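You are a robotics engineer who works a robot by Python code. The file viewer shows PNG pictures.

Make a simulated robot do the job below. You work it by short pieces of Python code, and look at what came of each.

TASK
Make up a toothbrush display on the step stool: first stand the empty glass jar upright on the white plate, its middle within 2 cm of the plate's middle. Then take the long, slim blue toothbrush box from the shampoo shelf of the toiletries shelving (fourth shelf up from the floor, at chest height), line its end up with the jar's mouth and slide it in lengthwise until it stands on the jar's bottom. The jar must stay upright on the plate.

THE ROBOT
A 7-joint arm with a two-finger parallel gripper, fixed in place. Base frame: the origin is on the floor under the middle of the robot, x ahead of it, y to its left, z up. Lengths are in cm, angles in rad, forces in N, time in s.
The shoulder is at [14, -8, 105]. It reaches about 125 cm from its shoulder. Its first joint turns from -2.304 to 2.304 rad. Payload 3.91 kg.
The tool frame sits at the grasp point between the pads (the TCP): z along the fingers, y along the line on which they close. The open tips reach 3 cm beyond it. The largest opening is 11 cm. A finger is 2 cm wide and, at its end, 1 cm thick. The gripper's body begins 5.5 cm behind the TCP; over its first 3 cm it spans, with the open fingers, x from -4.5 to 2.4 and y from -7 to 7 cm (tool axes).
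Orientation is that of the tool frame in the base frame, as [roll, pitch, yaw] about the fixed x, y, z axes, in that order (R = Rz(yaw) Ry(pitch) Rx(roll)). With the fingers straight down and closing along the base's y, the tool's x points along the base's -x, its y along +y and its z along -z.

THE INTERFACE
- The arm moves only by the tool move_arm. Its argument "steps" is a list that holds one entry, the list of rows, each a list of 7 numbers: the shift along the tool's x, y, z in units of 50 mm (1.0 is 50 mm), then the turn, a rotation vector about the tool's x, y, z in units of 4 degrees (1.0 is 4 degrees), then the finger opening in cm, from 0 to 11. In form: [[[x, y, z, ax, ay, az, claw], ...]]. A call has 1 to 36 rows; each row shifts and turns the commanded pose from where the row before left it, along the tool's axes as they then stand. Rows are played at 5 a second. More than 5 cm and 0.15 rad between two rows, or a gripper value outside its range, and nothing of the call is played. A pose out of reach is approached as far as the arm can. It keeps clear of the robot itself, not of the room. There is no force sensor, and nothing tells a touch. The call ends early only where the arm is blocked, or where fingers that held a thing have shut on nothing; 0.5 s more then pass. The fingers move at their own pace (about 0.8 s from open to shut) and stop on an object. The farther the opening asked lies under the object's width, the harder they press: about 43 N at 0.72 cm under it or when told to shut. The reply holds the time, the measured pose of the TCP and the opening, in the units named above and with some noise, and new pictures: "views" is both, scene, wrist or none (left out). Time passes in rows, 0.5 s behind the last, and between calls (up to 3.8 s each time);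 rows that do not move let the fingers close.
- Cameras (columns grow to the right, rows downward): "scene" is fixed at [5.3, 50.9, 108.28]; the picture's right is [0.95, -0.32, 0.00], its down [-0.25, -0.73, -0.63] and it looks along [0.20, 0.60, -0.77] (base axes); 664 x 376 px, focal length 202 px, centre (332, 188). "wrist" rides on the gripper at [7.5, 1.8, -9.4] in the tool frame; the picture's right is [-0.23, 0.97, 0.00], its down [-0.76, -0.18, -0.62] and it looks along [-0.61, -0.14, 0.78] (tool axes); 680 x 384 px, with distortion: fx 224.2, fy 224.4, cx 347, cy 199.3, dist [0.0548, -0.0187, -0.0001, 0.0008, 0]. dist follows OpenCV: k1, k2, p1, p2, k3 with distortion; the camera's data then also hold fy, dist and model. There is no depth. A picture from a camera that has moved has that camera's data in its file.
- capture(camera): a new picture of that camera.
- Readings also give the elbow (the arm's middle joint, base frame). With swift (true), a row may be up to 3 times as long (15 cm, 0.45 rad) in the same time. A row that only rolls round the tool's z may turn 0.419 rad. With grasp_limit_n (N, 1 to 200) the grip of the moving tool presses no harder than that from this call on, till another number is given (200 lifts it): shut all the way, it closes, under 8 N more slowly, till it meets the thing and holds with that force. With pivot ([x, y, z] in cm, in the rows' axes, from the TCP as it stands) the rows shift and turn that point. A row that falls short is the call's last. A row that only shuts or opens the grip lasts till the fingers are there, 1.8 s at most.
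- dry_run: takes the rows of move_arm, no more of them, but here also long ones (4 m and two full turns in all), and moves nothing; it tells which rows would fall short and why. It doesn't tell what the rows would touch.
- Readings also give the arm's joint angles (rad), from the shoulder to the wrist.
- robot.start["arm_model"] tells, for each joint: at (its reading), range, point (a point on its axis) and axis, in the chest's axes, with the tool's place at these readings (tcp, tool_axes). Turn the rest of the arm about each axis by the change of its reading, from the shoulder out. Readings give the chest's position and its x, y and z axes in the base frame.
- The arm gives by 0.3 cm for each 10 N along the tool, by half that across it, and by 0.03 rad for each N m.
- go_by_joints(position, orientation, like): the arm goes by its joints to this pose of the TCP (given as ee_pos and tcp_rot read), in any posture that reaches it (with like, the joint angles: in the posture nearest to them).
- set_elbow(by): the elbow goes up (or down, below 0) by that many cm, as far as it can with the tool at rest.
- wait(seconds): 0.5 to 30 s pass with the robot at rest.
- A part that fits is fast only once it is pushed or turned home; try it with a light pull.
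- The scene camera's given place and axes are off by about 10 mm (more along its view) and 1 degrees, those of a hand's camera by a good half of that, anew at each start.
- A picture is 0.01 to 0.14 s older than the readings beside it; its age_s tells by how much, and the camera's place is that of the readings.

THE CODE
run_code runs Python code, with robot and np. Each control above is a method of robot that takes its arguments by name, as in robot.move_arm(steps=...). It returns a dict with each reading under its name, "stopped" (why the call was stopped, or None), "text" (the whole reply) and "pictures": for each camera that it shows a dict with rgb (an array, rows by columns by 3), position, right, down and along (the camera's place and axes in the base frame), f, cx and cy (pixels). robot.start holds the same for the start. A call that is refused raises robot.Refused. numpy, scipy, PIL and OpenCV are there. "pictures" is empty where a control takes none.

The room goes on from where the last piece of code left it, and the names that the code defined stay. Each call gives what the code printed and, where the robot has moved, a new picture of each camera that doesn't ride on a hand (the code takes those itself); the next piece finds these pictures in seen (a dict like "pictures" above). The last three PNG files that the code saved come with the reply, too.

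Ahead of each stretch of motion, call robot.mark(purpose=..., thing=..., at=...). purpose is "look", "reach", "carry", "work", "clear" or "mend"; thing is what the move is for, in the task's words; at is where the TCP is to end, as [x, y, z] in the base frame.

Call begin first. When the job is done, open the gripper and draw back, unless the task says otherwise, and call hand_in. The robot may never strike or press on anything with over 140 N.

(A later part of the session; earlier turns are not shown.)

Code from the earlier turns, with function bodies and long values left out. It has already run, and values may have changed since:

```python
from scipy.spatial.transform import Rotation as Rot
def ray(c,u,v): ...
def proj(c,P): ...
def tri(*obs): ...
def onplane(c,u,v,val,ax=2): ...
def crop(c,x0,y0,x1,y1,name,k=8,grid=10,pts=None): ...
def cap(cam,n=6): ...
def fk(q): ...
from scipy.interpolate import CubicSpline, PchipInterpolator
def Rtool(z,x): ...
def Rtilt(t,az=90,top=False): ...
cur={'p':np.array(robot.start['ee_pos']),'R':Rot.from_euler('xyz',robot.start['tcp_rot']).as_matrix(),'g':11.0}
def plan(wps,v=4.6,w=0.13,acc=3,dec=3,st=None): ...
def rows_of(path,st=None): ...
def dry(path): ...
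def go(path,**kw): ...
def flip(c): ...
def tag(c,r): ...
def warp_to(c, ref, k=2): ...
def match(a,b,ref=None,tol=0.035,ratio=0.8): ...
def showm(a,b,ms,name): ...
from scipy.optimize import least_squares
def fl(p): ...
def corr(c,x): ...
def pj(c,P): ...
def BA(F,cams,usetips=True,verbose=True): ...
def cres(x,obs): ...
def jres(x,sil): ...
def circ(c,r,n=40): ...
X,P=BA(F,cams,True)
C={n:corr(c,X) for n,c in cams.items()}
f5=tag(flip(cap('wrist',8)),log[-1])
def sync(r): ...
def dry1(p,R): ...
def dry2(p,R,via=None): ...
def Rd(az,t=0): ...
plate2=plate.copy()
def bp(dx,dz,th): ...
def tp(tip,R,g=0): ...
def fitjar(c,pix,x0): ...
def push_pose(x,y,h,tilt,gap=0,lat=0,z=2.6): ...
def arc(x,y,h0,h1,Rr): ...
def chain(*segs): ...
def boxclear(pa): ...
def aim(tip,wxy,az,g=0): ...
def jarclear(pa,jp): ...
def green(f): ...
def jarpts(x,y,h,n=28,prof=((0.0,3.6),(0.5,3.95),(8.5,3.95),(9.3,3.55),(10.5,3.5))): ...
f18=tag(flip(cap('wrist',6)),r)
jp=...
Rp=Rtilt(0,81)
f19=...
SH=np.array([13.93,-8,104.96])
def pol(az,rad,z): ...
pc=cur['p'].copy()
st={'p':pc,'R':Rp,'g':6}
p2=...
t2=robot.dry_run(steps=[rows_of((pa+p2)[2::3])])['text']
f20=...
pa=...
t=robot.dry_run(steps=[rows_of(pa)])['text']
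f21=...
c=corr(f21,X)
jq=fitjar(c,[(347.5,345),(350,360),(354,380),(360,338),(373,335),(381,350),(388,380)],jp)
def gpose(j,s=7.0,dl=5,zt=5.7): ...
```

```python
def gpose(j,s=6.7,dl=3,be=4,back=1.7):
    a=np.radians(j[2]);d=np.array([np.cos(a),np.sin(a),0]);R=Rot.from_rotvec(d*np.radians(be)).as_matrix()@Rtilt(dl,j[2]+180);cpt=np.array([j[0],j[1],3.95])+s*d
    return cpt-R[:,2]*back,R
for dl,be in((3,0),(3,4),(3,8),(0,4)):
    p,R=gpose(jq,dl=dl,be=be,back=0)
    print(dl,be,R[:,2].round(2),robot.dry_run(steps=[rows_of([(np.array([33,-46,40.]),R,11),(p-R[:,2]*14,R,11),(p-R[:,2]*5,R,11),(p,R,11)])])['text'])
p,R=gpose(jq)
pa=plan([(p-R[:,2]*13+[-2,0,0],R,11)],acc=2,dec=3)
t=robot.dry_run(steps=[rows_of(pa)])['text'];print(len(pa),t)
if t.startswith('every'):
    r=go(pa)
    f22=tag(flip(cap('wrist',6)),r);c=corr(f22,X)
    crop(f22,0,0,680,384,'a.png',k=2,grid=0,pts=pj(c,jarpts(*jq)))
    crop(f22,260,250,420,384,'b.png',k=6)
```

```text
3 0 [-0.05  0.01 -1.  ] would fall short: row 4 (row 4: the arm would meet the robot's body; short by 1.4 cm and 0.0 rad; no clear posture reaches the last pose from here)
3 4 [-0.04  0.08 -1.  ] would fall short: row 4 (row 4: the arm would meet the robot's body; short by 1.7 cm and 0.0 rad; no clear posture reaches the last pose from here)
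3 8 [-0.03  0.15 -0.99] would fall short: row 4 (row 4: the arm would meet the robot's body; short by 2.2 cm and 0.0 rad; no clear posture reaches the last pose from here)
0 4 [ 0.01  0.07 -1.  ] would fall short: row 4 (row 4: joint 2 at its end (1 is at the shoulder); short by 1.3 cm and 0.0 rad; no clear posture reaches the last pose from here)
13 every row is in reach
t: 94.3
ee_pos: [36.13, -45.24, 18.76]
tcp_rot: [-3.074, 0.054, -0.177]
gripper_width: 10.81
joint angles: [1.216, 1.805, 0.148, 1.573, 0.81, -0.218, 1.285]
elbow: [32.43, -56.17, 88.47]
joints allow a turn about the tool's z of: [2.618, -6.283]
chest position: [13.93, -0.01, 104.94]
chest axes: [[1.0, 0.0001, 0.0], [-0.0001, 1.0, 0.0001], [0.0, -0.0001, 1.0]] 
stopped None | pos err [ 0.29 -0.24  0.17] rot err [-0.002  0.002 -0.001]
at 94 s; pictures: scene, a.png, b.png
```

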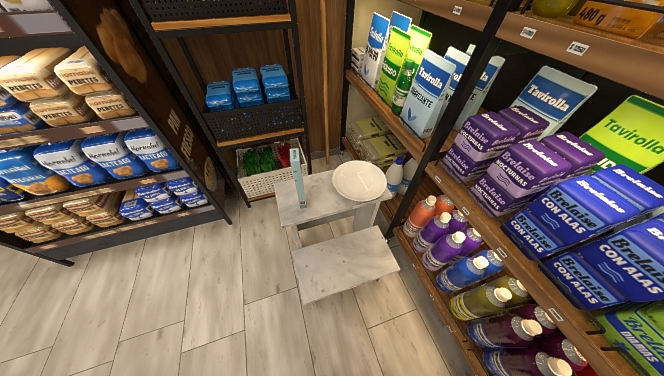

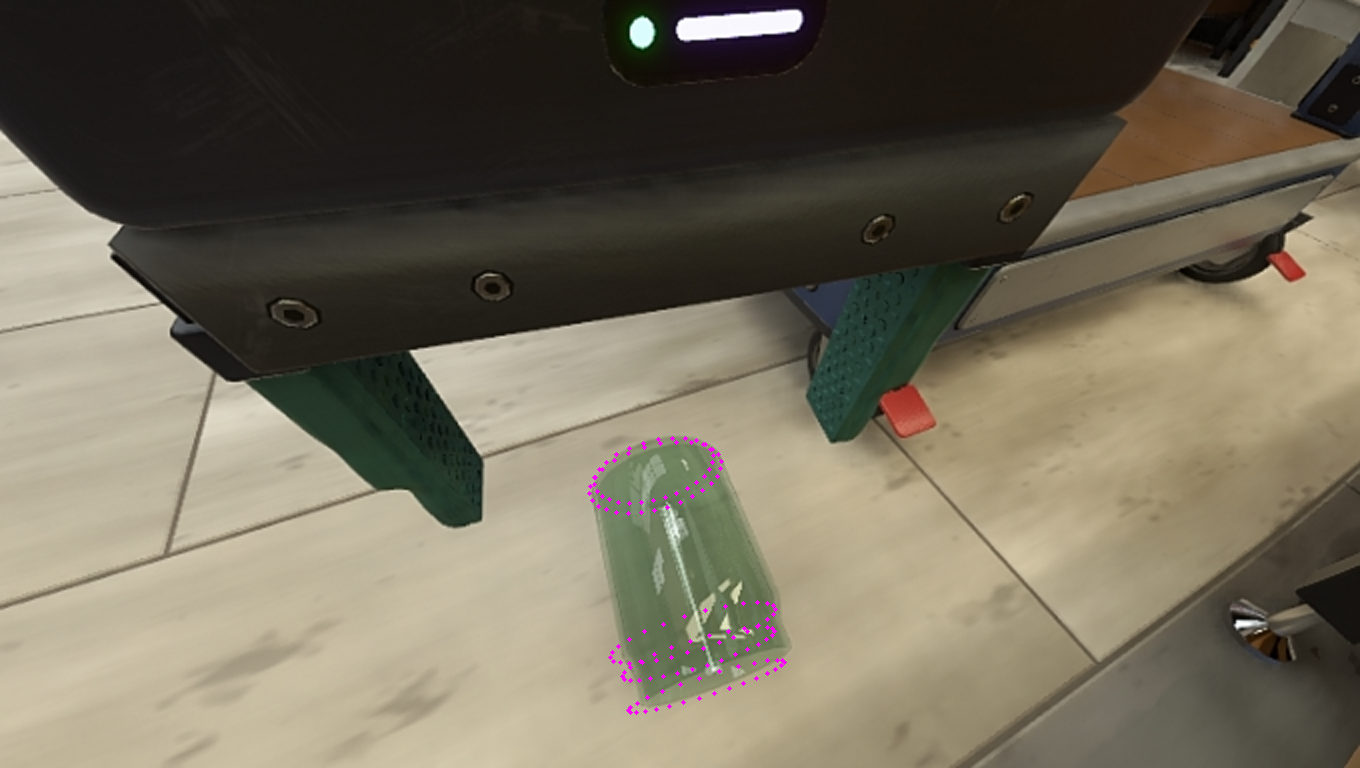

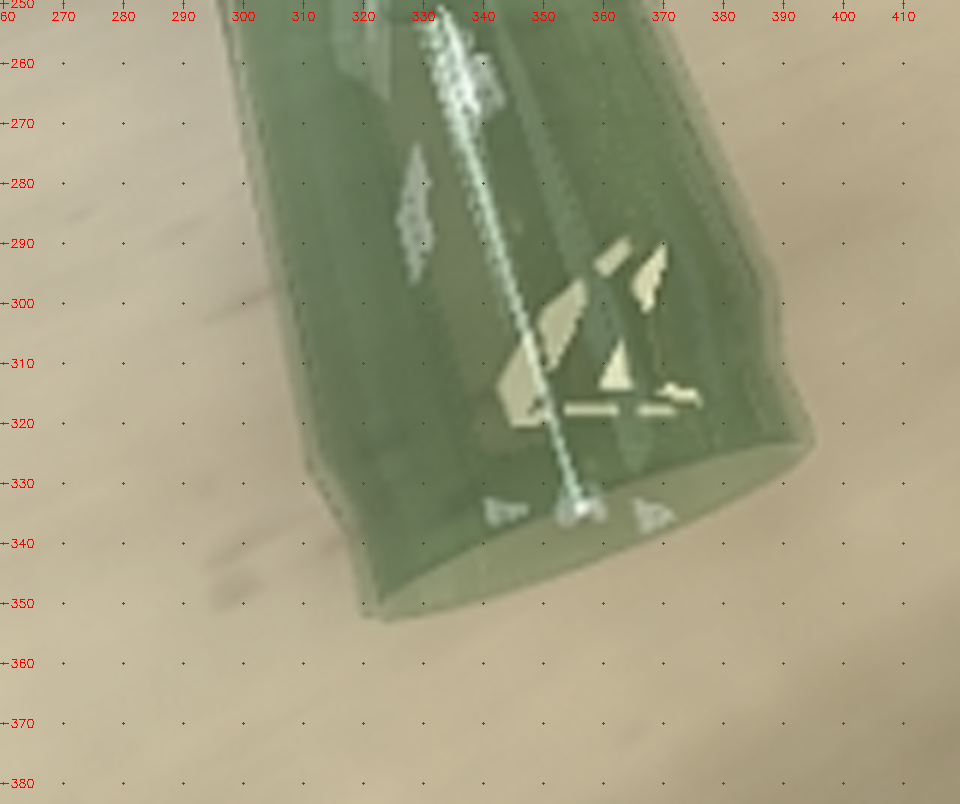

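```python
PROF=((0.0,3.6),(0.45,3.92),(8.2,3.92),(9.0,3.52),(10.25,3.5))
_jp=jarpts
def jarpts(x,y,h,n=28): return _jp(x,y,h,n,PROF)
jq=fitjar(c,[(296,253),(302,285),(309,320),(371.5,252),(380,274),(387.5,294),(395,323),(380,333.5),(355,344.5),(325,353.5),(305,230),(330,219.5),(352,220)],jq)
crop(f22,270,205,420,365,'b.png',k=5,pts=pj(c,jarpts(*jq)),grid=0)
pj_,Rj=gpose(jq,s=6.6,dl=3,be=1,back=1.55);print(pj_)
pa=plan([(pj_-Rj[:,2]*6+[-.6,0,0],Rj,11),(pj_+[-.15,.15,0],Rj,11)],v=2.4,acc=1,dec=3)
t=robot.dry_run(steps=[rows_of(pa)])['text'];print(len(pa),t)
if t.startswith('every'):
    r=go(pa)
    f23=tag(flip(cap('wrist',6)),r);c=corr(f23,X)
    crop(f23,0,0,680,384,'a.png',k=2,grid=0,pts=pj(c,jarpts(*jq)))
```

```text
jar base [ 30.73 -42.62  -7.51] res [-0.5 -0.4 -0.  -1.2 -0.5  0.4  0.2  0.3 -0.4 -0.5 -0.6  0.  -0.8]
[ 37.3541517  -43.52446895   5.49764003]
8 every row is in reach
t: 96.3
ee_pos: [37.49, -43.54, 5.39]
tcp_rot: [-3.124, 0.052, -0.126]
gripper_width: 10.81
joint angles: [1.084, 2.058, 0.096, 1.223, 0.883, -0.154, 1.265]
elbow: [35.98, -48.27, 76.0]
joints allow a turn about the tool's z of: [1.92, 0.0]
chest position: [13.93, -0.01, 104.94]
chest axes: [[1.0, 0.0001, 0.0], [-0.0001, 1.0, 0.0001], [0.0, -0.0001, 1.0]] 
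stopped None | pos err [ 0.29 -0.17 -0.11] rot err [ 0.    -0.     0.004]
at 96 s; pictures: scene, b.png, a.png
```

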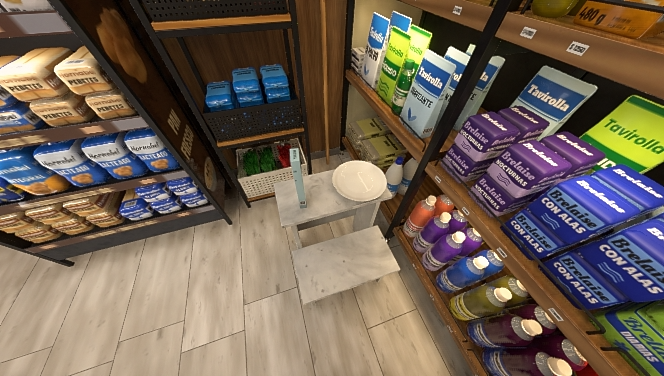

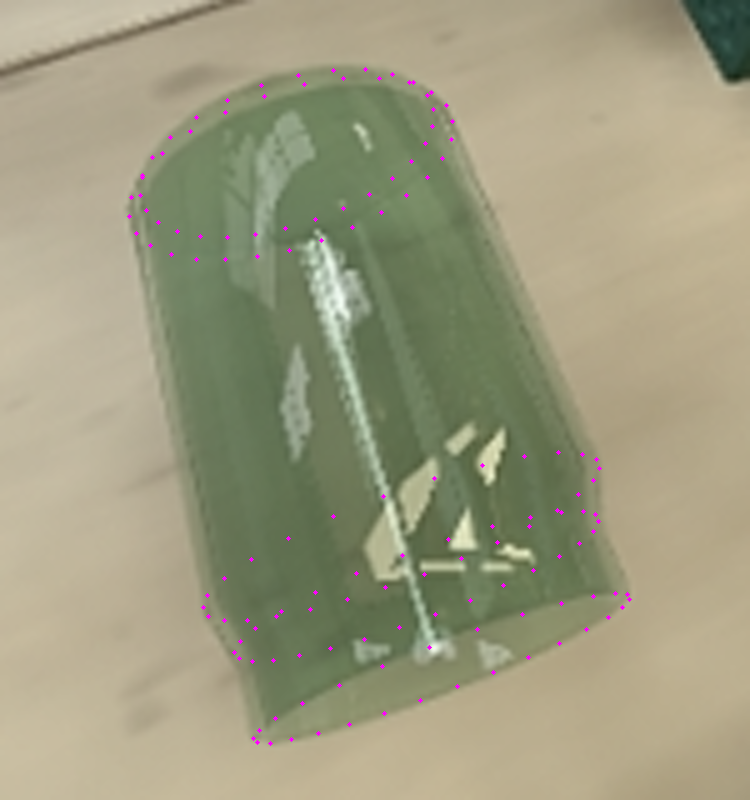

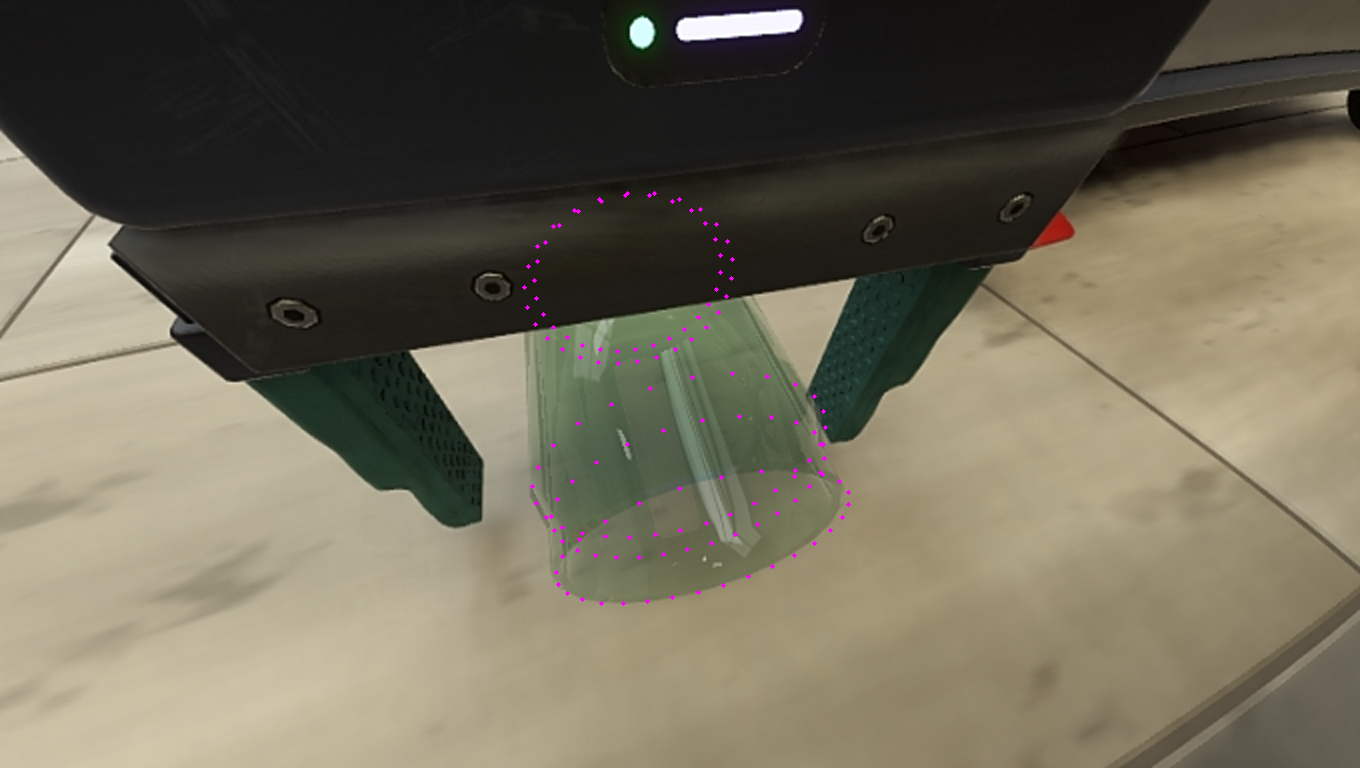

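```python
pc=cur['p'].copy()
r=go([(pc,Rj,0)]);g0=tag(flip(cap('wrist',3)),r)
pa=plan([(pc+[-1,0,3],Rj,0)],v=1.2,acc=1,dec=1)
r=go(pa+[pa[-1]]*4);g1=tag(flip(cap('wrist',3)),r)
crop(g0,220,130,470,330,'a.png',k=4,grid=20);crop(g1,220,130,470,330,'b.png',k=4,grid=20)
```

```text
t: 97.4
ee_pos: [37.47, -43.56, 5.6]
tcp_rot: [-3.124, 0.052, -0.126]
gripper_width: 7.89
joint angles: [1.086, 2.056, 0.096, 1.225, 0.881, -0.155, 1.265]
elbow: [35.6, -48.21, 75.75]
joints allow a turn about the tool's z of: [1.92, 0.0]
chest position: [13.93, -0.01, 104.94]
chest axes: [[1.0, 0.0001, 0.0], [-0.0001, 1.0, 0.0001], [0.0, -0.0001, 1.0]] 
stopped None | pos err [ 0.27 -0.19  0.1 ] rot err [ 0.    -0.     0.004]
t: 99.1
ee_pos: [36.57, -43.54, 8.56]
tcp_rot: [-3.124, 0.05, -0.126]
gripper_width: 7.89
joint angles: [1.159, 2.0, 0.136, 1.332, 0.81, -0.223, 1.26]
elbow: [33.55, -51.15, 78.74]
joints allow a turn about the tool's z of: [2.269, -6.283]
chest position: [13.94, -0.01, 104.94]
chest axes: [[1.0, 0.0001, -0.0001], [-0.0001, 1.0, 0.0001], [0.0001, -0.0001, 1.0]] 
stopped None | pos err [ 0.37 -0.17  0.06] rot err [-0.    -0.002  0.004]
at 99 s; pictures: scene, a.png, b.png
```

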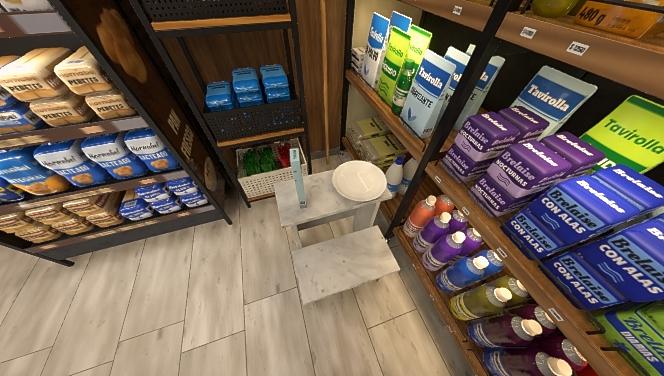

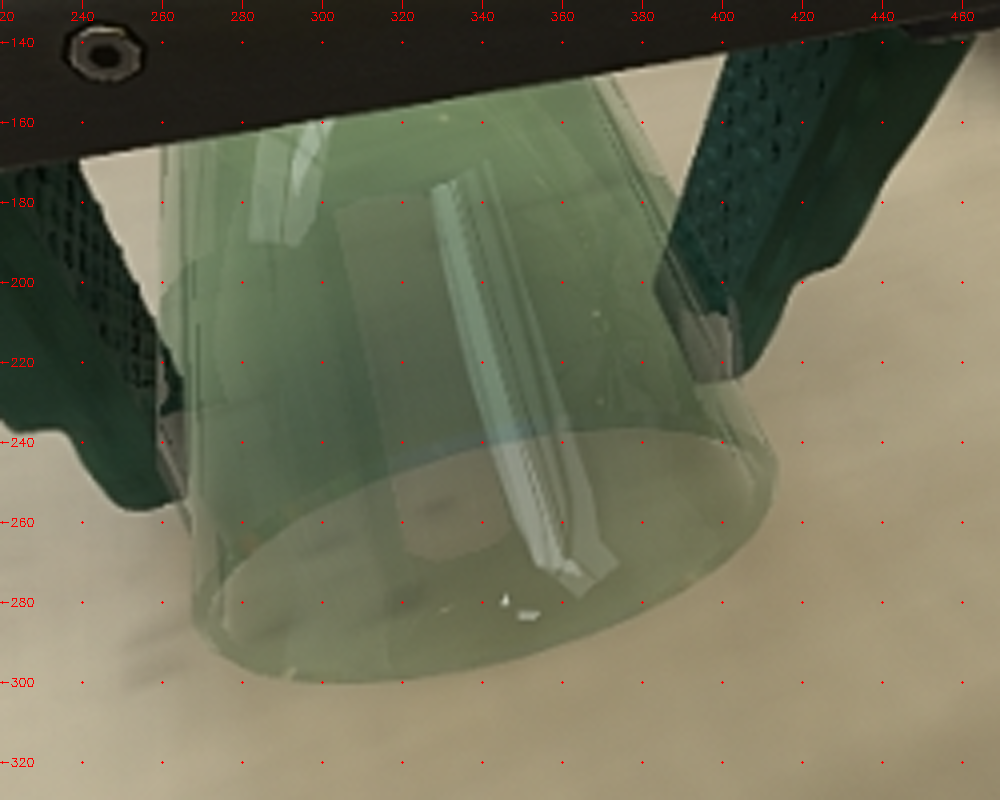

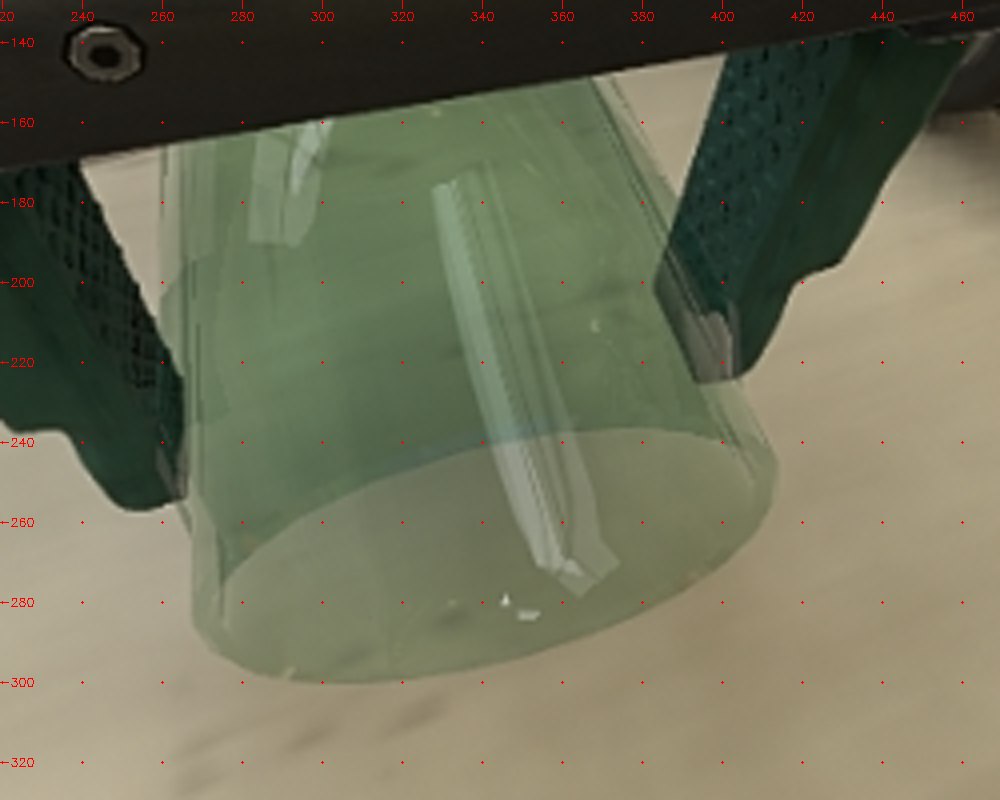

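```python
# jar in the tool frame, fitted to the picture
c=corr(g1,X);Rt=g1['tR'];pt_=g1['tp']
ct=dict(c);ct['position']=Rt.T@(c['position']-pt_)
for k in('right','down','along'):ct[k]=Rt.T@c[k]
def jarT(x,n=90,prof=PROF):
    d=np.array([np.cos(x[3]),0,-np.sin(x[3])]);e1=np.array([0,1.,0]);e2=np.cross(d,e1);t=np.linspace(0,2*np.pi,n,endpoint=False)
    return np.concatenate([np.array(x[:3])+s*d+r*(np.cos(t)[:,None]*e1+np.sin(t)[:,None]*e2) for s,r in prof])
b0=g0['tR'].T@(np.array([jq[0],jq[1],3.95])-g0['tp']);d0=g0['tR'].T@np.array([np.cos(np.radians(jq[2])),np.sin(np.radians(jq[2])),0]);print(b0,d0)
JB=np.array([b0[0],0,b0[2]]);dl=np.arcsin(-d0[2])
crop(g1,220,130,470,330,'b.png',k=3,grid=0,pts=pj(ct,jarT([*JB,dl],30)))
# plate from the wrist picture taken at the stool
C['f19']=corr(f19,X);C['f5']=corr(f5,X)
crop(f19,385,145,570,290,'a.png',k=6,pts=pj(C['f19'],circ(plate2[:3],plate2[3],60)))
def ik(p,R,q0,wq=.02):
    def res(q):
        P,Rq,_=fk(q);return np.r_[P-p,30*Rot.from_matrix(Rq@R.T).as_rotvec(),wq*(q-q0),1*(q[2]-q0[2])]
    return least_squares(res,q0).x
for az in(45,55,65):
    R=Rtilt(90-np.degrees(dl),az,top=True);p=np.array([*plate2[:2],50.4])-R@JB
    q=ik(p,R,np.array([-1.5,1.6,0,.9,.8,-1,2.5]));print(az,p.round(1),q.round(2),fk(q)[2][[3,5]].round(1).tolist())
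```

```text
[-6.70534416 -0.04585991  2.00234244] [ 0.99863585  0.00407994 -0.05205575]
45 [29.2 93.5 57.2] [-1.56  1.66  0.    0.83  0.92 -1.08  2.64] [[14.4, 45.4, 95.5], [14.7, 79.0, 58.3]]
55 [29.4 93.3 57.2] [-1.53  1.62  0.    0.95  0.67 -1.05  2.8 ] [[16.3, 45.7, 97.8], [17.6, 76.5, 58.3]]
65 [29.6 93.2 57.2] [-1.49  1.6  -0.    1.02  0.41 -1.03  2.94] [[18.5, 45.8, 99.2], [21.0, 74.6, 58.3]]
at 99 s; pictures: b.png, a.png
```

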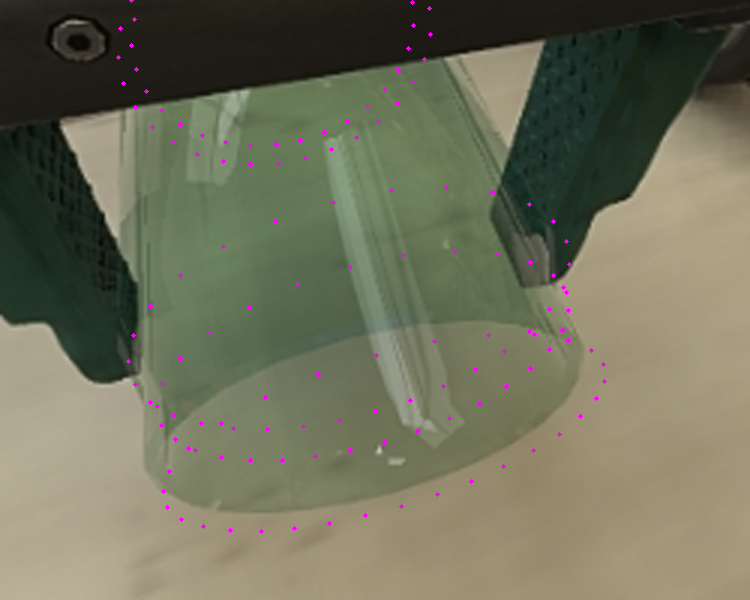

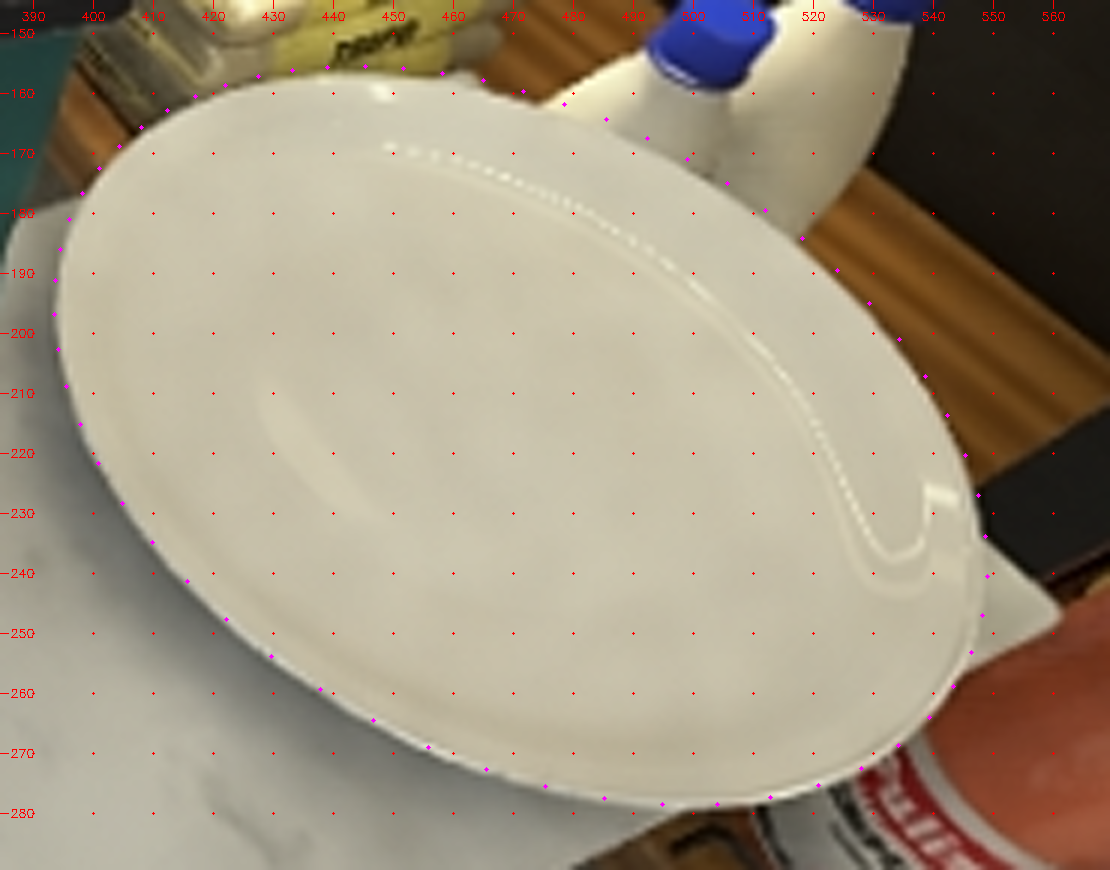

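```python
Rpl=Rtilt(90-np.degrees(dl),51,top=True);ppl=np.array([*plate2[:2],50.4])-Rpl@JB
robot.mark(purpose='carry',thing='empty glass jar',at=list(ppl))
pa=plan([(pol(-68,43,28),Rtilt(0,-188),0),(pol(-74,44,65),Rtilt(0,-188),0),(pol(-75,43,108),Rtilt(0,-186),0),(pol(-66,26,132),Rtilt(0,-176),0),(pol(-35,18.5,135),Rtilt(0,-148),0),(pol(-10,18,135),Rtilt(0,-125),0)],v=4.85,w=.14,acc=2,dec=2)
t=robot.dry_run(steps=[rows_of(pa[:36])])['text'];print(len(pa),t)
```

```text
36 every row is in reach
at 99 s; pictures: scene
```

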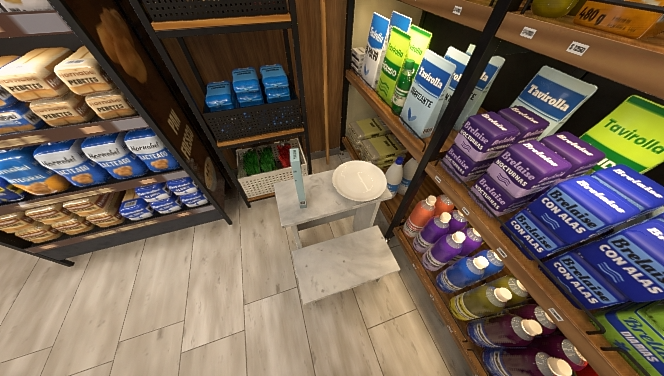

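```python
r=go(pa);g2=tag(flip(cap('wrist',3)),r)
crop(g2,220,130,470,330,'b.png',k=4,grid=20)
```

```text
t: 106.8
ee_pos: [31.84, -11.16, 134.89]
tcp_rot: [3.14, 0.0, 0.96]
gripper_width: 7.88
joint angles: [0.171, -0.703, -0.002, 2.236, -0.003, 1.606, 2.009]
elbow: [-17.1, -2.66, 148.6]
joints allow a turn about the tool's z of: [2.618, -6.283]
chest position: [13.93, -0.0, 104.94]
chest axes: [[1.0, 0.0001, 0.0], [-0.0001, 1.0, 0.0], [0.0, 0.0, 1.0]] 
stopped None | pos err [ 0.18 -0.03 -0.11] rot err [-0.001 -0.001  0.   ]
at 107 s; pictures: scene, b.png
```

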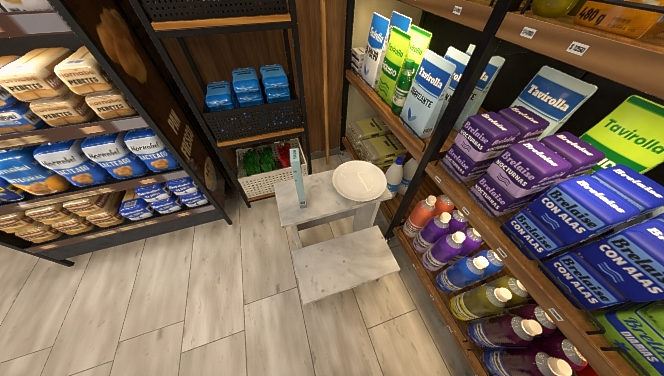

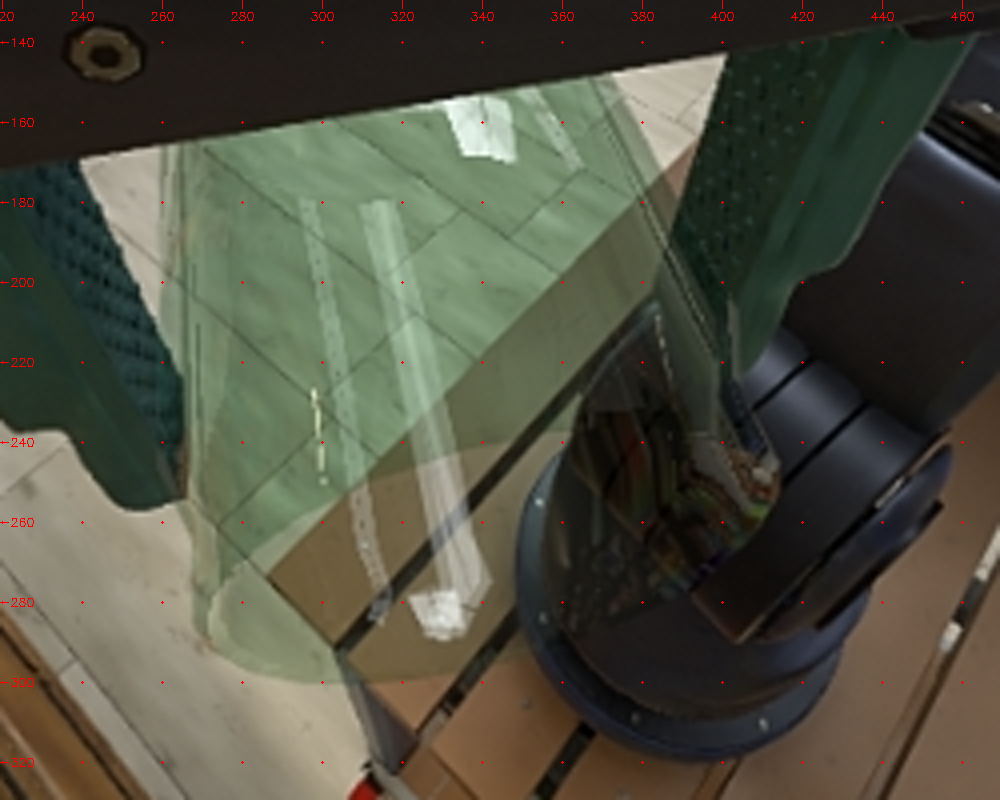

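```python
q0=np.array(r['joint angles'])
ppre=ppl+[-.8,-1,6]
q4=ik(ppre,Rpl,np.array([-1.5,1.6,0,.9,.8,-1,2.5]))
Qs=np.array([q0,[-0.75,-0.68,0,2.22,0,1.58,2.15],[-1.38,-0.35,0,2.17,0,1.12,2.33],[-1.48,0.6,0,1.9,0.15,-0.05,2.5],q4])
fq=PchipInterpolator([0,1,2,3.4,4.8],Qs)
wps=[(*fk(fq(u))[:2],0) for u in np.linspace(0,4.8,25)[1:-1]]+[(ppre,Rpl,0)]
pa=plan(wps,v=4.85,w=.145,acc=1,dec=3)
for p,R,g in pa[::2]: print(p.round(0),end=' ')
print(q4.round(2))
t=robot.dry_run(steps=[rows_of(pa[-36:])])['text'];print(len(pa),t)
```

```text
[ 32. -10. 135.] [ 32.  -4. 135.] [ 30.   2. 135.] [ 27.   9. 135.] [ 25.  18. 133.] [ 22.  27. 131.] [ 21.  35. 127.] [ 21.  44. 122.] [ 21.  51. 117.] [ 21.  59. 111.] [ 21.  65. 104.] [21. 71. 96.] [21. 76. 89.] [22. 82. 81.] [24. 88. 75.] [26. 91. 69.] [28. 92. 65.] [28. 92. 63.] [-1.55  1.5   0.    1.08  0.76 -1.09  2.77]
35 every row is in reach
at 107 s; pictures: scene
```

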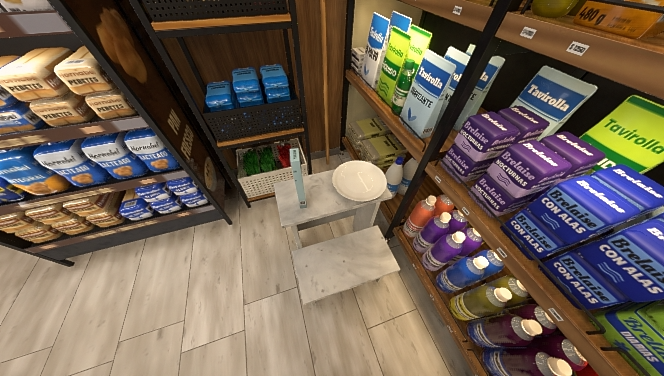

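```python
r=go(pa);g3=tag(flip(cap('wrist',6)),r);c=corr(g3,X)
def vis(c,P):
    P=np.array(P);q=P-c['position'];k=(q@c['along'])/np.linalg.norm(q,axis=1)>.45;return pj(c,P[k])
crop(g3,0,0,680,384,'a.png',k=2,grid=0,pts=vis(c,circ(plate2[:3],plate2[3],60)))
crop(g3,220,130,470,330,'b.png',k=4,grid=20)
```

```text
t: 118.2
ee_pos: [28.59, 92.24, 62.99]
tcp_rot: [3.134, -1.52, 0.899]
gripper_width: 7.88
joint angles: [-1.421, 1.52, 0.237, 1.08, 0.586, -1.18, 2.648]
elbow: [21.35, 45.99, 103.39]
joints allow a turn about the tool's z of: [0.873, -6.109]
chest position: [13.93, 0.01, 104.94]
chest axes: [[1.0, 0.0002, 0.0], [-0.0002, 1.0, -0.0001], [0.0, 0.0001, 1.0]] 
stopped None | pos err [ 0.1  -0.13 -0.21] rot err [ 0.001 -0.001  0.001]
at 118 s; pictures: scene, a.png, b.png
```

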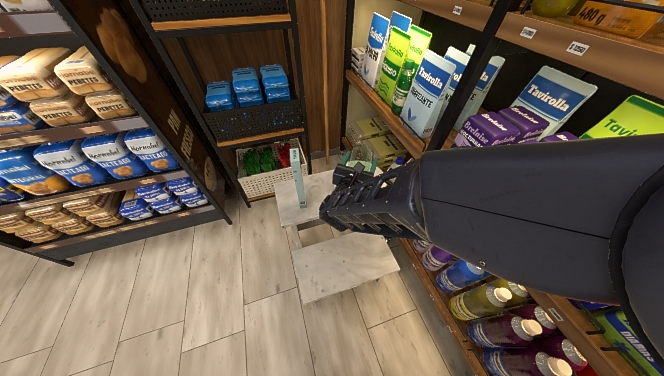

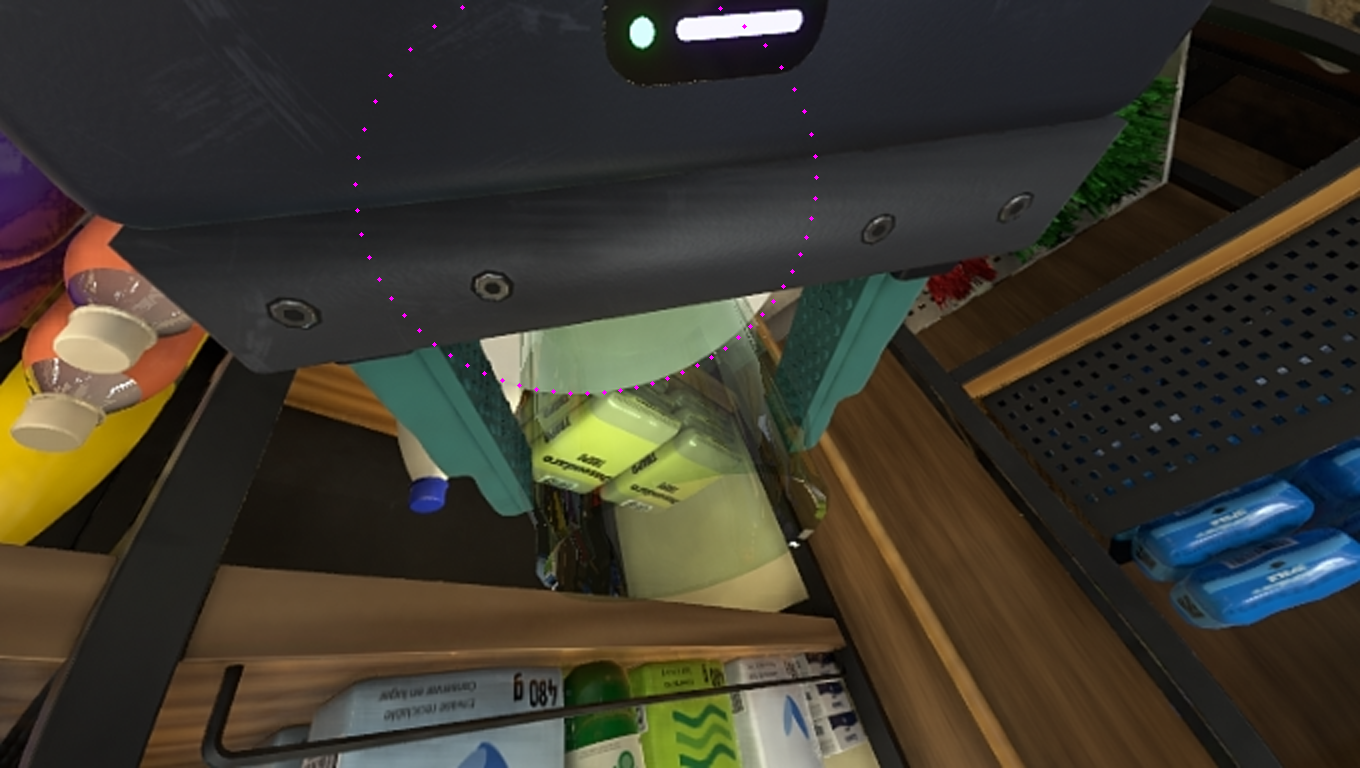

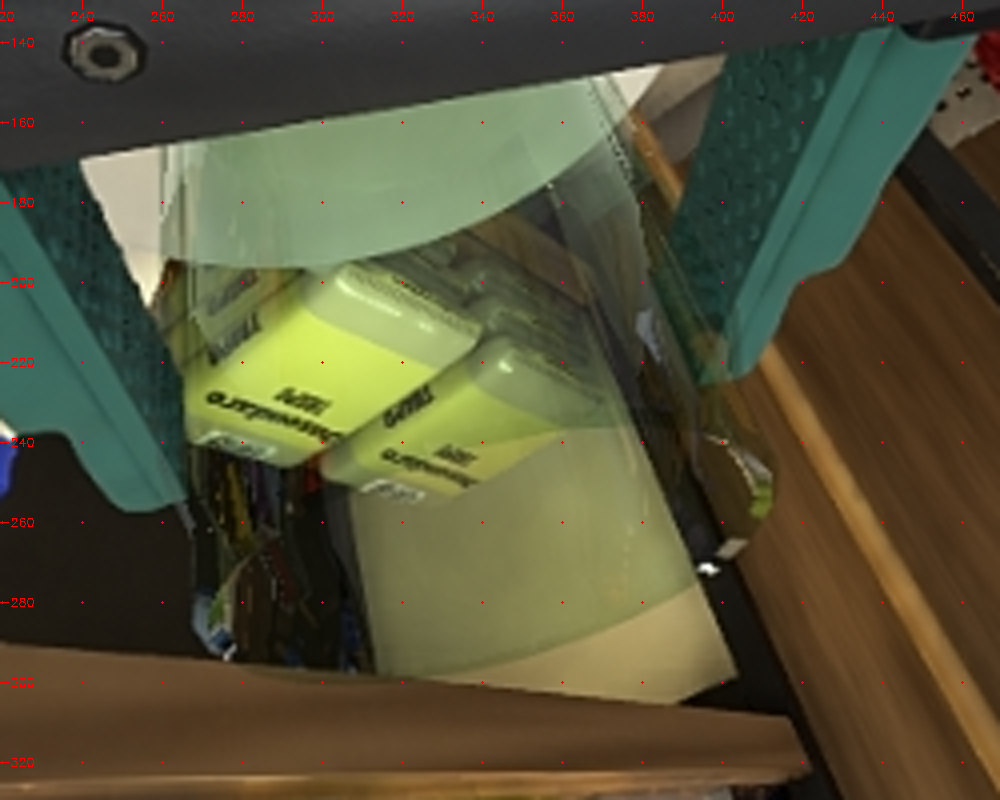

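```python
ppl=np.array([*plate2[:2],50.4])-Rpl@(JB+[-.1,.2,0])+[-.1,.1,0.0]
pa=plan([(ppl+[0,0,2.5],Rpl,0),(ppl,Rpl,0)],v=1.5,acc=1,dec=4)
r=go(pa);g4=tag(flip(cap('wrist',6)),r);c=corr(g4,X)
crop(g4,220,130,470,330,'b.png',k=4,grid=20,pts=vis(c,circ(plate2[:3],plate2[3],60)))
s4=cap('scene',6);crop(s4,290,130,410,240,'a.png',k=8)
print(np.array(r['ee_pos'])+g4['tR']@JB)
```

```text
t: 119.8
ee_pos: [29.12, 93.62, 57.64]
tcp_rot: [2.819, -1.522, 1.212]
gripper_width: 7.88
joint angles: [-1.438, 1.644, 0.222, 0.908, 0.59, -1.131, 2.621]
elbow: [20.37, 45.27, 96.86]
joints allow a turn about the tool's z of: [0.698, -5.934]
chest position: [13.92, -0.02, 104.94]
chest axes: [[1.0, 0.0002, 0.0001], [-0.0002, 1.0, 0.0003], [-0.0001, -0.0003, 1.0]] 
stopped None | pos err [0.08 0.02 0.34] rot err [-0.005 -0.016 -0.   ]
[30.26557807 94.86686123 50.8500071 ]
at 120 s; pictures: scene, b.png, a.png
```

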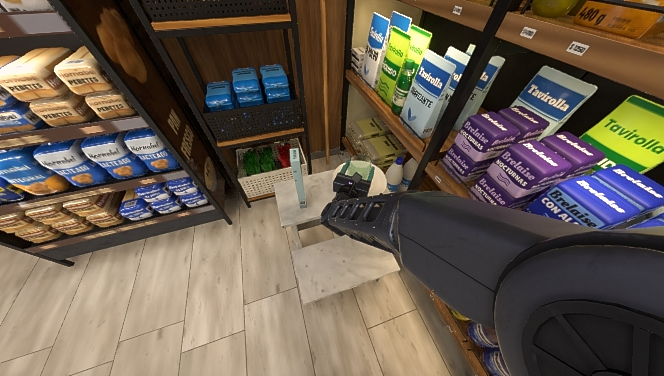

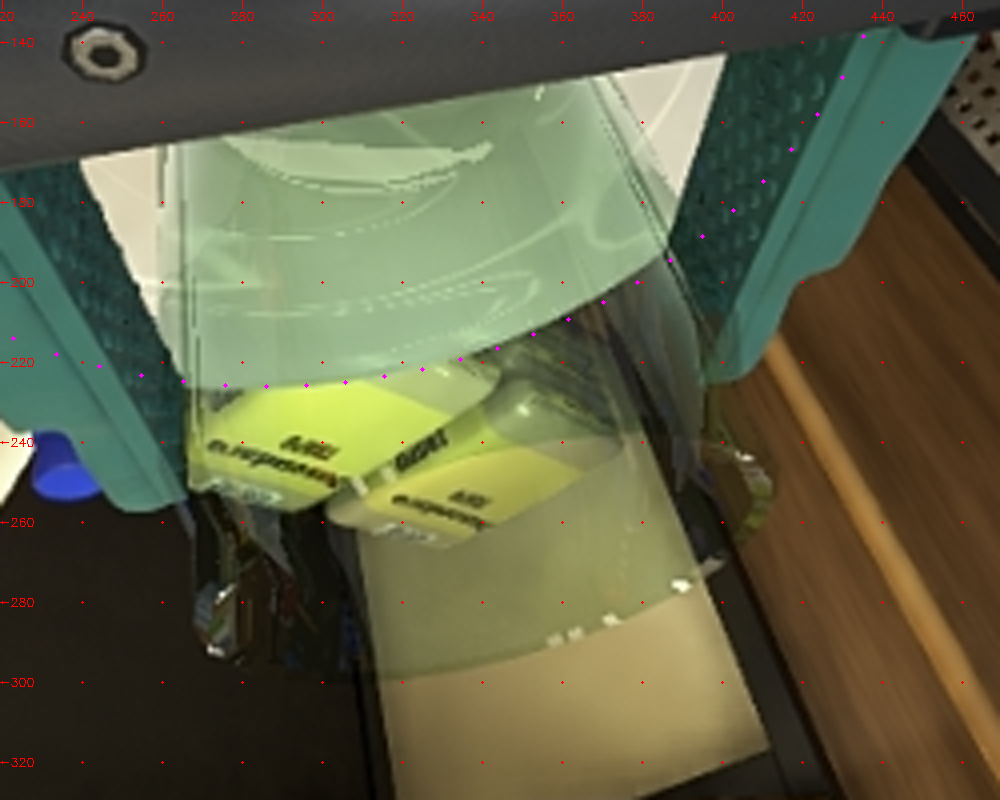

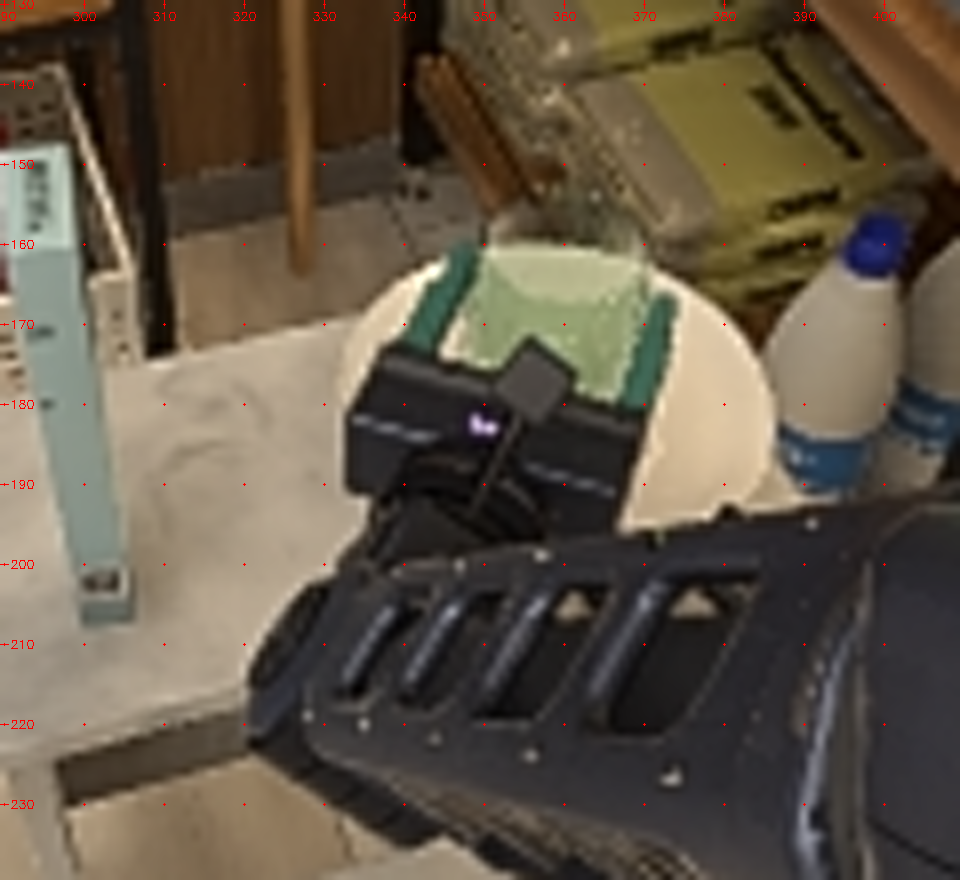

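```python
def grid(xs,ys,zs): return np.array([[x,y,z] for x in xs for y in ys for z in zs],float)
def hand(g):
    L=np.linspace
    return np.r_[grid([-1,1],[-g/2,-g/2-1.6,g/2,g/2+1.6],L(-5.5,3,8)),grid(L(-4.5,2.4,5),L(-7.2,7.2,10),L(-11,-5.5,4)),grid(L(-5,5,5),L(-5,5,5),L(-25,-11,8)),grid([5,8,10.8],[-.3,1.8,3.8],[-8.5,-11,-14])]
def clear(pa,jxy,show=True):
    o=[]
    for p,R,g in pa:
        w=hand(g)@R.T+p
        a=np.linalg.norm(w[:,:2]-jxy,axis=1)-4;b=w[:,2]-61;dj=np.where((a>0)&(b>0),np.hypot(a,b),np.maximum(a,b)).min()
        q=np.abs((w-[8.6,92,60.75])@Rp)-[2.55,1.2,10.9];db=(np.linalg.norm(np.maximum(q,0),axis=1)+np.minimum(q.max(1),0)).min()
        o.append((dj,db,w[:,2].min(),w[:,0].max()))
    print(np.array(o).T.round(1))
pc=cur['p'].copy();q0=np.array(r['joint angles'])
Rbx=Rtilt(13,81);pbx=np.array([8.6,92,68.9])-0.6*Rbx[:,2]
pr1=pc-7.5*Rpl[:,2]+[1.5,-1.2,5]
q1=ik(pr1,Rpl,q0)
ppre=pbx-12*Rbx[:,2]+[0,-2,0]
q3=ik(ppre,Rtilt(9,81),np.array([-1.53,1.2,.2,.95,-.25,.85,.3]))
q2=(q1+q3)/2+[.03,-.16,0,.17,0,0,0]
fq=CubicSpline([0,1,2],[q1,q2,q3])
wps=[(pc-2.5*Rpl[:,2]+[0,0,1.7],Rpl,11),(pr1,Rpl,11)]+[(*fk(fq(u))[:2],11-2.5*u) for u in np.linspace(0,2,11)[1:-1]]+[(ppre,Rtilt(9,81),6)]
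pa=[(pc+[0,0,.3],Rpl,0),(pc+[0,0,.3],Rpl,11)]+plan(wps,st={'p':pc+[0,0,.3],'R':Rpl,'g':11},v=3.2,w=.145,acc=2,dec=1)
clear(pa,plate2[:2])
for p,R,g in pa[::2]: print(p.round(0),end=' ')
t=robot.dry_run(steps=[rows_of(pa)])['text'];print(len(pa),t)
```

```text
[[-3.6  1.2  1.1  1.3  2.   3.2  4.6  5.   6.6  8.4 10.1 11.8 13.5 15.2 16.2 17.2 18.  18.8 19.3 19.7 20.1 20.5 20.8 21.1 21.3 21.6 21.8 22.  22.2 22.4 22.6
  22.7]
 [ 6.9  6.9  6.4  5.7  6.3  7.3  5.9  4.5  3.4  2.4  1.3  0.5  1.1  0.6 -0.1 -0.7 -1.2 -0.7 -0.3  0.1  0.6  1.1  1.8  2.5  3.2  3.9  4.6  5.2  5.7  6.3  6.8
   6.9]
 [53.2 53.2 53.7 54.8 56.1 58.  60.1 61.3 62.5 63.8 65.1 66.3 67.3 67.9 68.5 69.1 69.7 70.3 70.9 71.5 72.1 72.7 73.1 73.6 74.2 74.7 75.3 75.9 76.5 77.1 77.7
  78.1]
 [32.2 36.5 35.9 34.8 34.1 33.4 32.  31.  29.8 28.3 26.7 25.1 24.3 23.4 22.3 21.2 20.  19.2 18.7 18.  17.5 17.9 18.1 18.2 18.1 17.8 17.4 17.  16.7 16.4 16.
  15.8]]
[29. 94. 58.] [28. 93. 58.] [27. 89. 61.] [25. 88. 65.] [22. 91. 68.] [20. 92. 71.] [17. 93. 73.] [15. 93. 75.] [13. 93. 76.] [11. 93. 77.] [ 9. 92. 78.] [ 8. 91. 79.] [ 8. 90. 79.] [ 7. 89. 80.] [ 8. 88. 80.] [ 8. 87. 81.] 32 every row is in reach
at 120 s; pictures: scene
```

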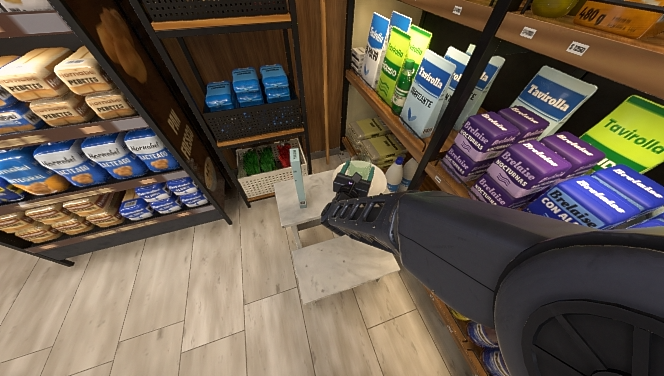

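```python
pr1=pc-5*Rpl[:,2]+[1.0,-1,9]
q1=ik(pr1,Rpl,q0)
q2=(q1+q3)/2+[.075,-.27,0,.27,0,0,0]
fq=CubicSpline([0,1,2],[q1,q2,q3])
wps=[(pc-2*Rpl[:,2]+[0,0,3],Rpl,11),(pr1,Rpl,11)]+[(*fk(fq(u))[:2],11-2.5*u) for u in np.linspace(0,2,11)[1:-1]]+[(ppre,Rtilt(9,81),6)]
pa=[(pc+[0,0,.3],Rpl,0),(pc+[0,0,.3],Rpl,11)]+plan(wps,st={'p':pc+[0,0,.3],'R':Rpl,'g':11},v=3.4,w=.147,acc=2,dec=1)
clear(pa,plate2[:2])
for p,R,g in pa[::2]: print(p.round(0),end=' ')
t=robot.dry_run(steps=[rows_of(pa)])['text'];print(len(pa),t)
```

```text
[[-3.6  1.2  1.1  1.2  1.8  4.1  6.8  8.9 10.7 12.5 14.3 15.8 16.9 18.  18.9 19.8 20.5 21.2 21.8 22.3 22.7 23.  23.3 23.5 23.6 23.7 23.7 23.6 23.4 23.2 22.9
  22.7]
 [ 6.9  6.9  6.5  5.9  6.   6.7  6.4  5.9  6.   6.3  6.8  7.4  7.6  7.4  7.4  7.6  7.7  7.9  8.   8.2  8.4  8.6  8.8  9.   9.2  9.2  9.1  8.8  8.5  8.1  7.4
   6.9]
 [53.2 53.2 54.  55.8 58.4 61.3 64.4 66.5 68.3 70.2 72.  73.6 75.1 75.9 76.7 77.3 77.8 78.3 78.7 79.  79.3 79.5 79.6 79.6 79.6 79.5 79.4 79.3 79.  78.7 78.3
  78.1]
 [32.2 36.5 36.  35.3 34.8 34.4 33.8 33.2 32.5 31.4 30.1 28.7 28.  27.3 26.3 25.3 24.1 22.8 22.2 21.5 20.9 21.2 21.2 21.1 20.8 20.2 19.5 18.8 18.1 17.3 16.3
  15.8]]
[29. 94. 58.] [29. 93. 58.] [27. 90. 63.] [26. 89. 69.] [25. 91. 74.] [23. 92. 78.] [21. 93. 81.] [19. 92. 83.] [17. 92. 84.] [15. 91. 85.] [13. 90. 85.] [12. 89. 85.] [11. 88. 85.] [10. 88. 84.] [ 9. 87. 83.] [ 8. 87. 82.] 32 every row is in reach
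at 120 s; pictures: scene
```

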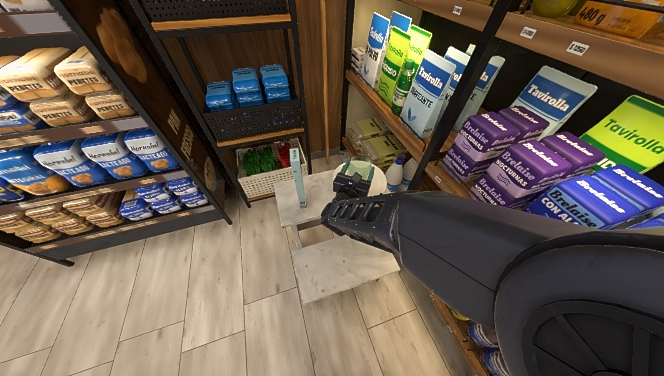

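```python
robot.mark(purpose='clear',thing='empty glass jar',at=list(ppre))
r=go(pa);h1=tag(flip(cap('wrist',8)),r);c=corr(h1,X);C['h1']=c
s5=cap('scene',8)
def upjar(x,y,z,n=24): return np.concatenate([circ([x,y,z+s],r_,n) for s,r_ in (PROF[1],PROF[-1])])
bw=grid([-2.55,2.55],[-1.15,1.15],[-10.9,10.9])@Rp.T+[8.6,92,60.75]
crop(h1,270,190,560,384,'a.png',k=4,pts=vis(c,np.r_[circ(plate2[:3],plate2[3],40),upjar(*plate2[:2],50.7),bw]))
crop(s5,280,130,400,215,'b.png',k=8,pts=pj(C['s'],np.r_[circ(plate2[:3],plate2[3],40),upjar(*plate2[:2],50.7),bw]))
```

```text
t: 127.7
ee_pos: [8.19, 87.03, 81.05]
tcp_rot: [3.138, 0.153, -1.73]
gripper_width: 6.07
joint angles: [-1.339, 1.143, 0.597, 1.148, -0.742, 0.899, 0.628]
elbow: [23.27, 41.85, 123.88]
joints allow a turn about the tool's z of: [3.142, -3.84]
chest position: [13.93, 0.01, 104.94]
chest axes: [[1.0, 0.0002, 0.0], [-0.0002, 1.0, -0.0001], [0.0, 0.0001, 1.0]] 
stopped None | pos err [ 0.03 -0.17 -0.13] rot err [-0.003  0.004 -0.002]
at 128 s; pictures: scene, a.png, b.png
```

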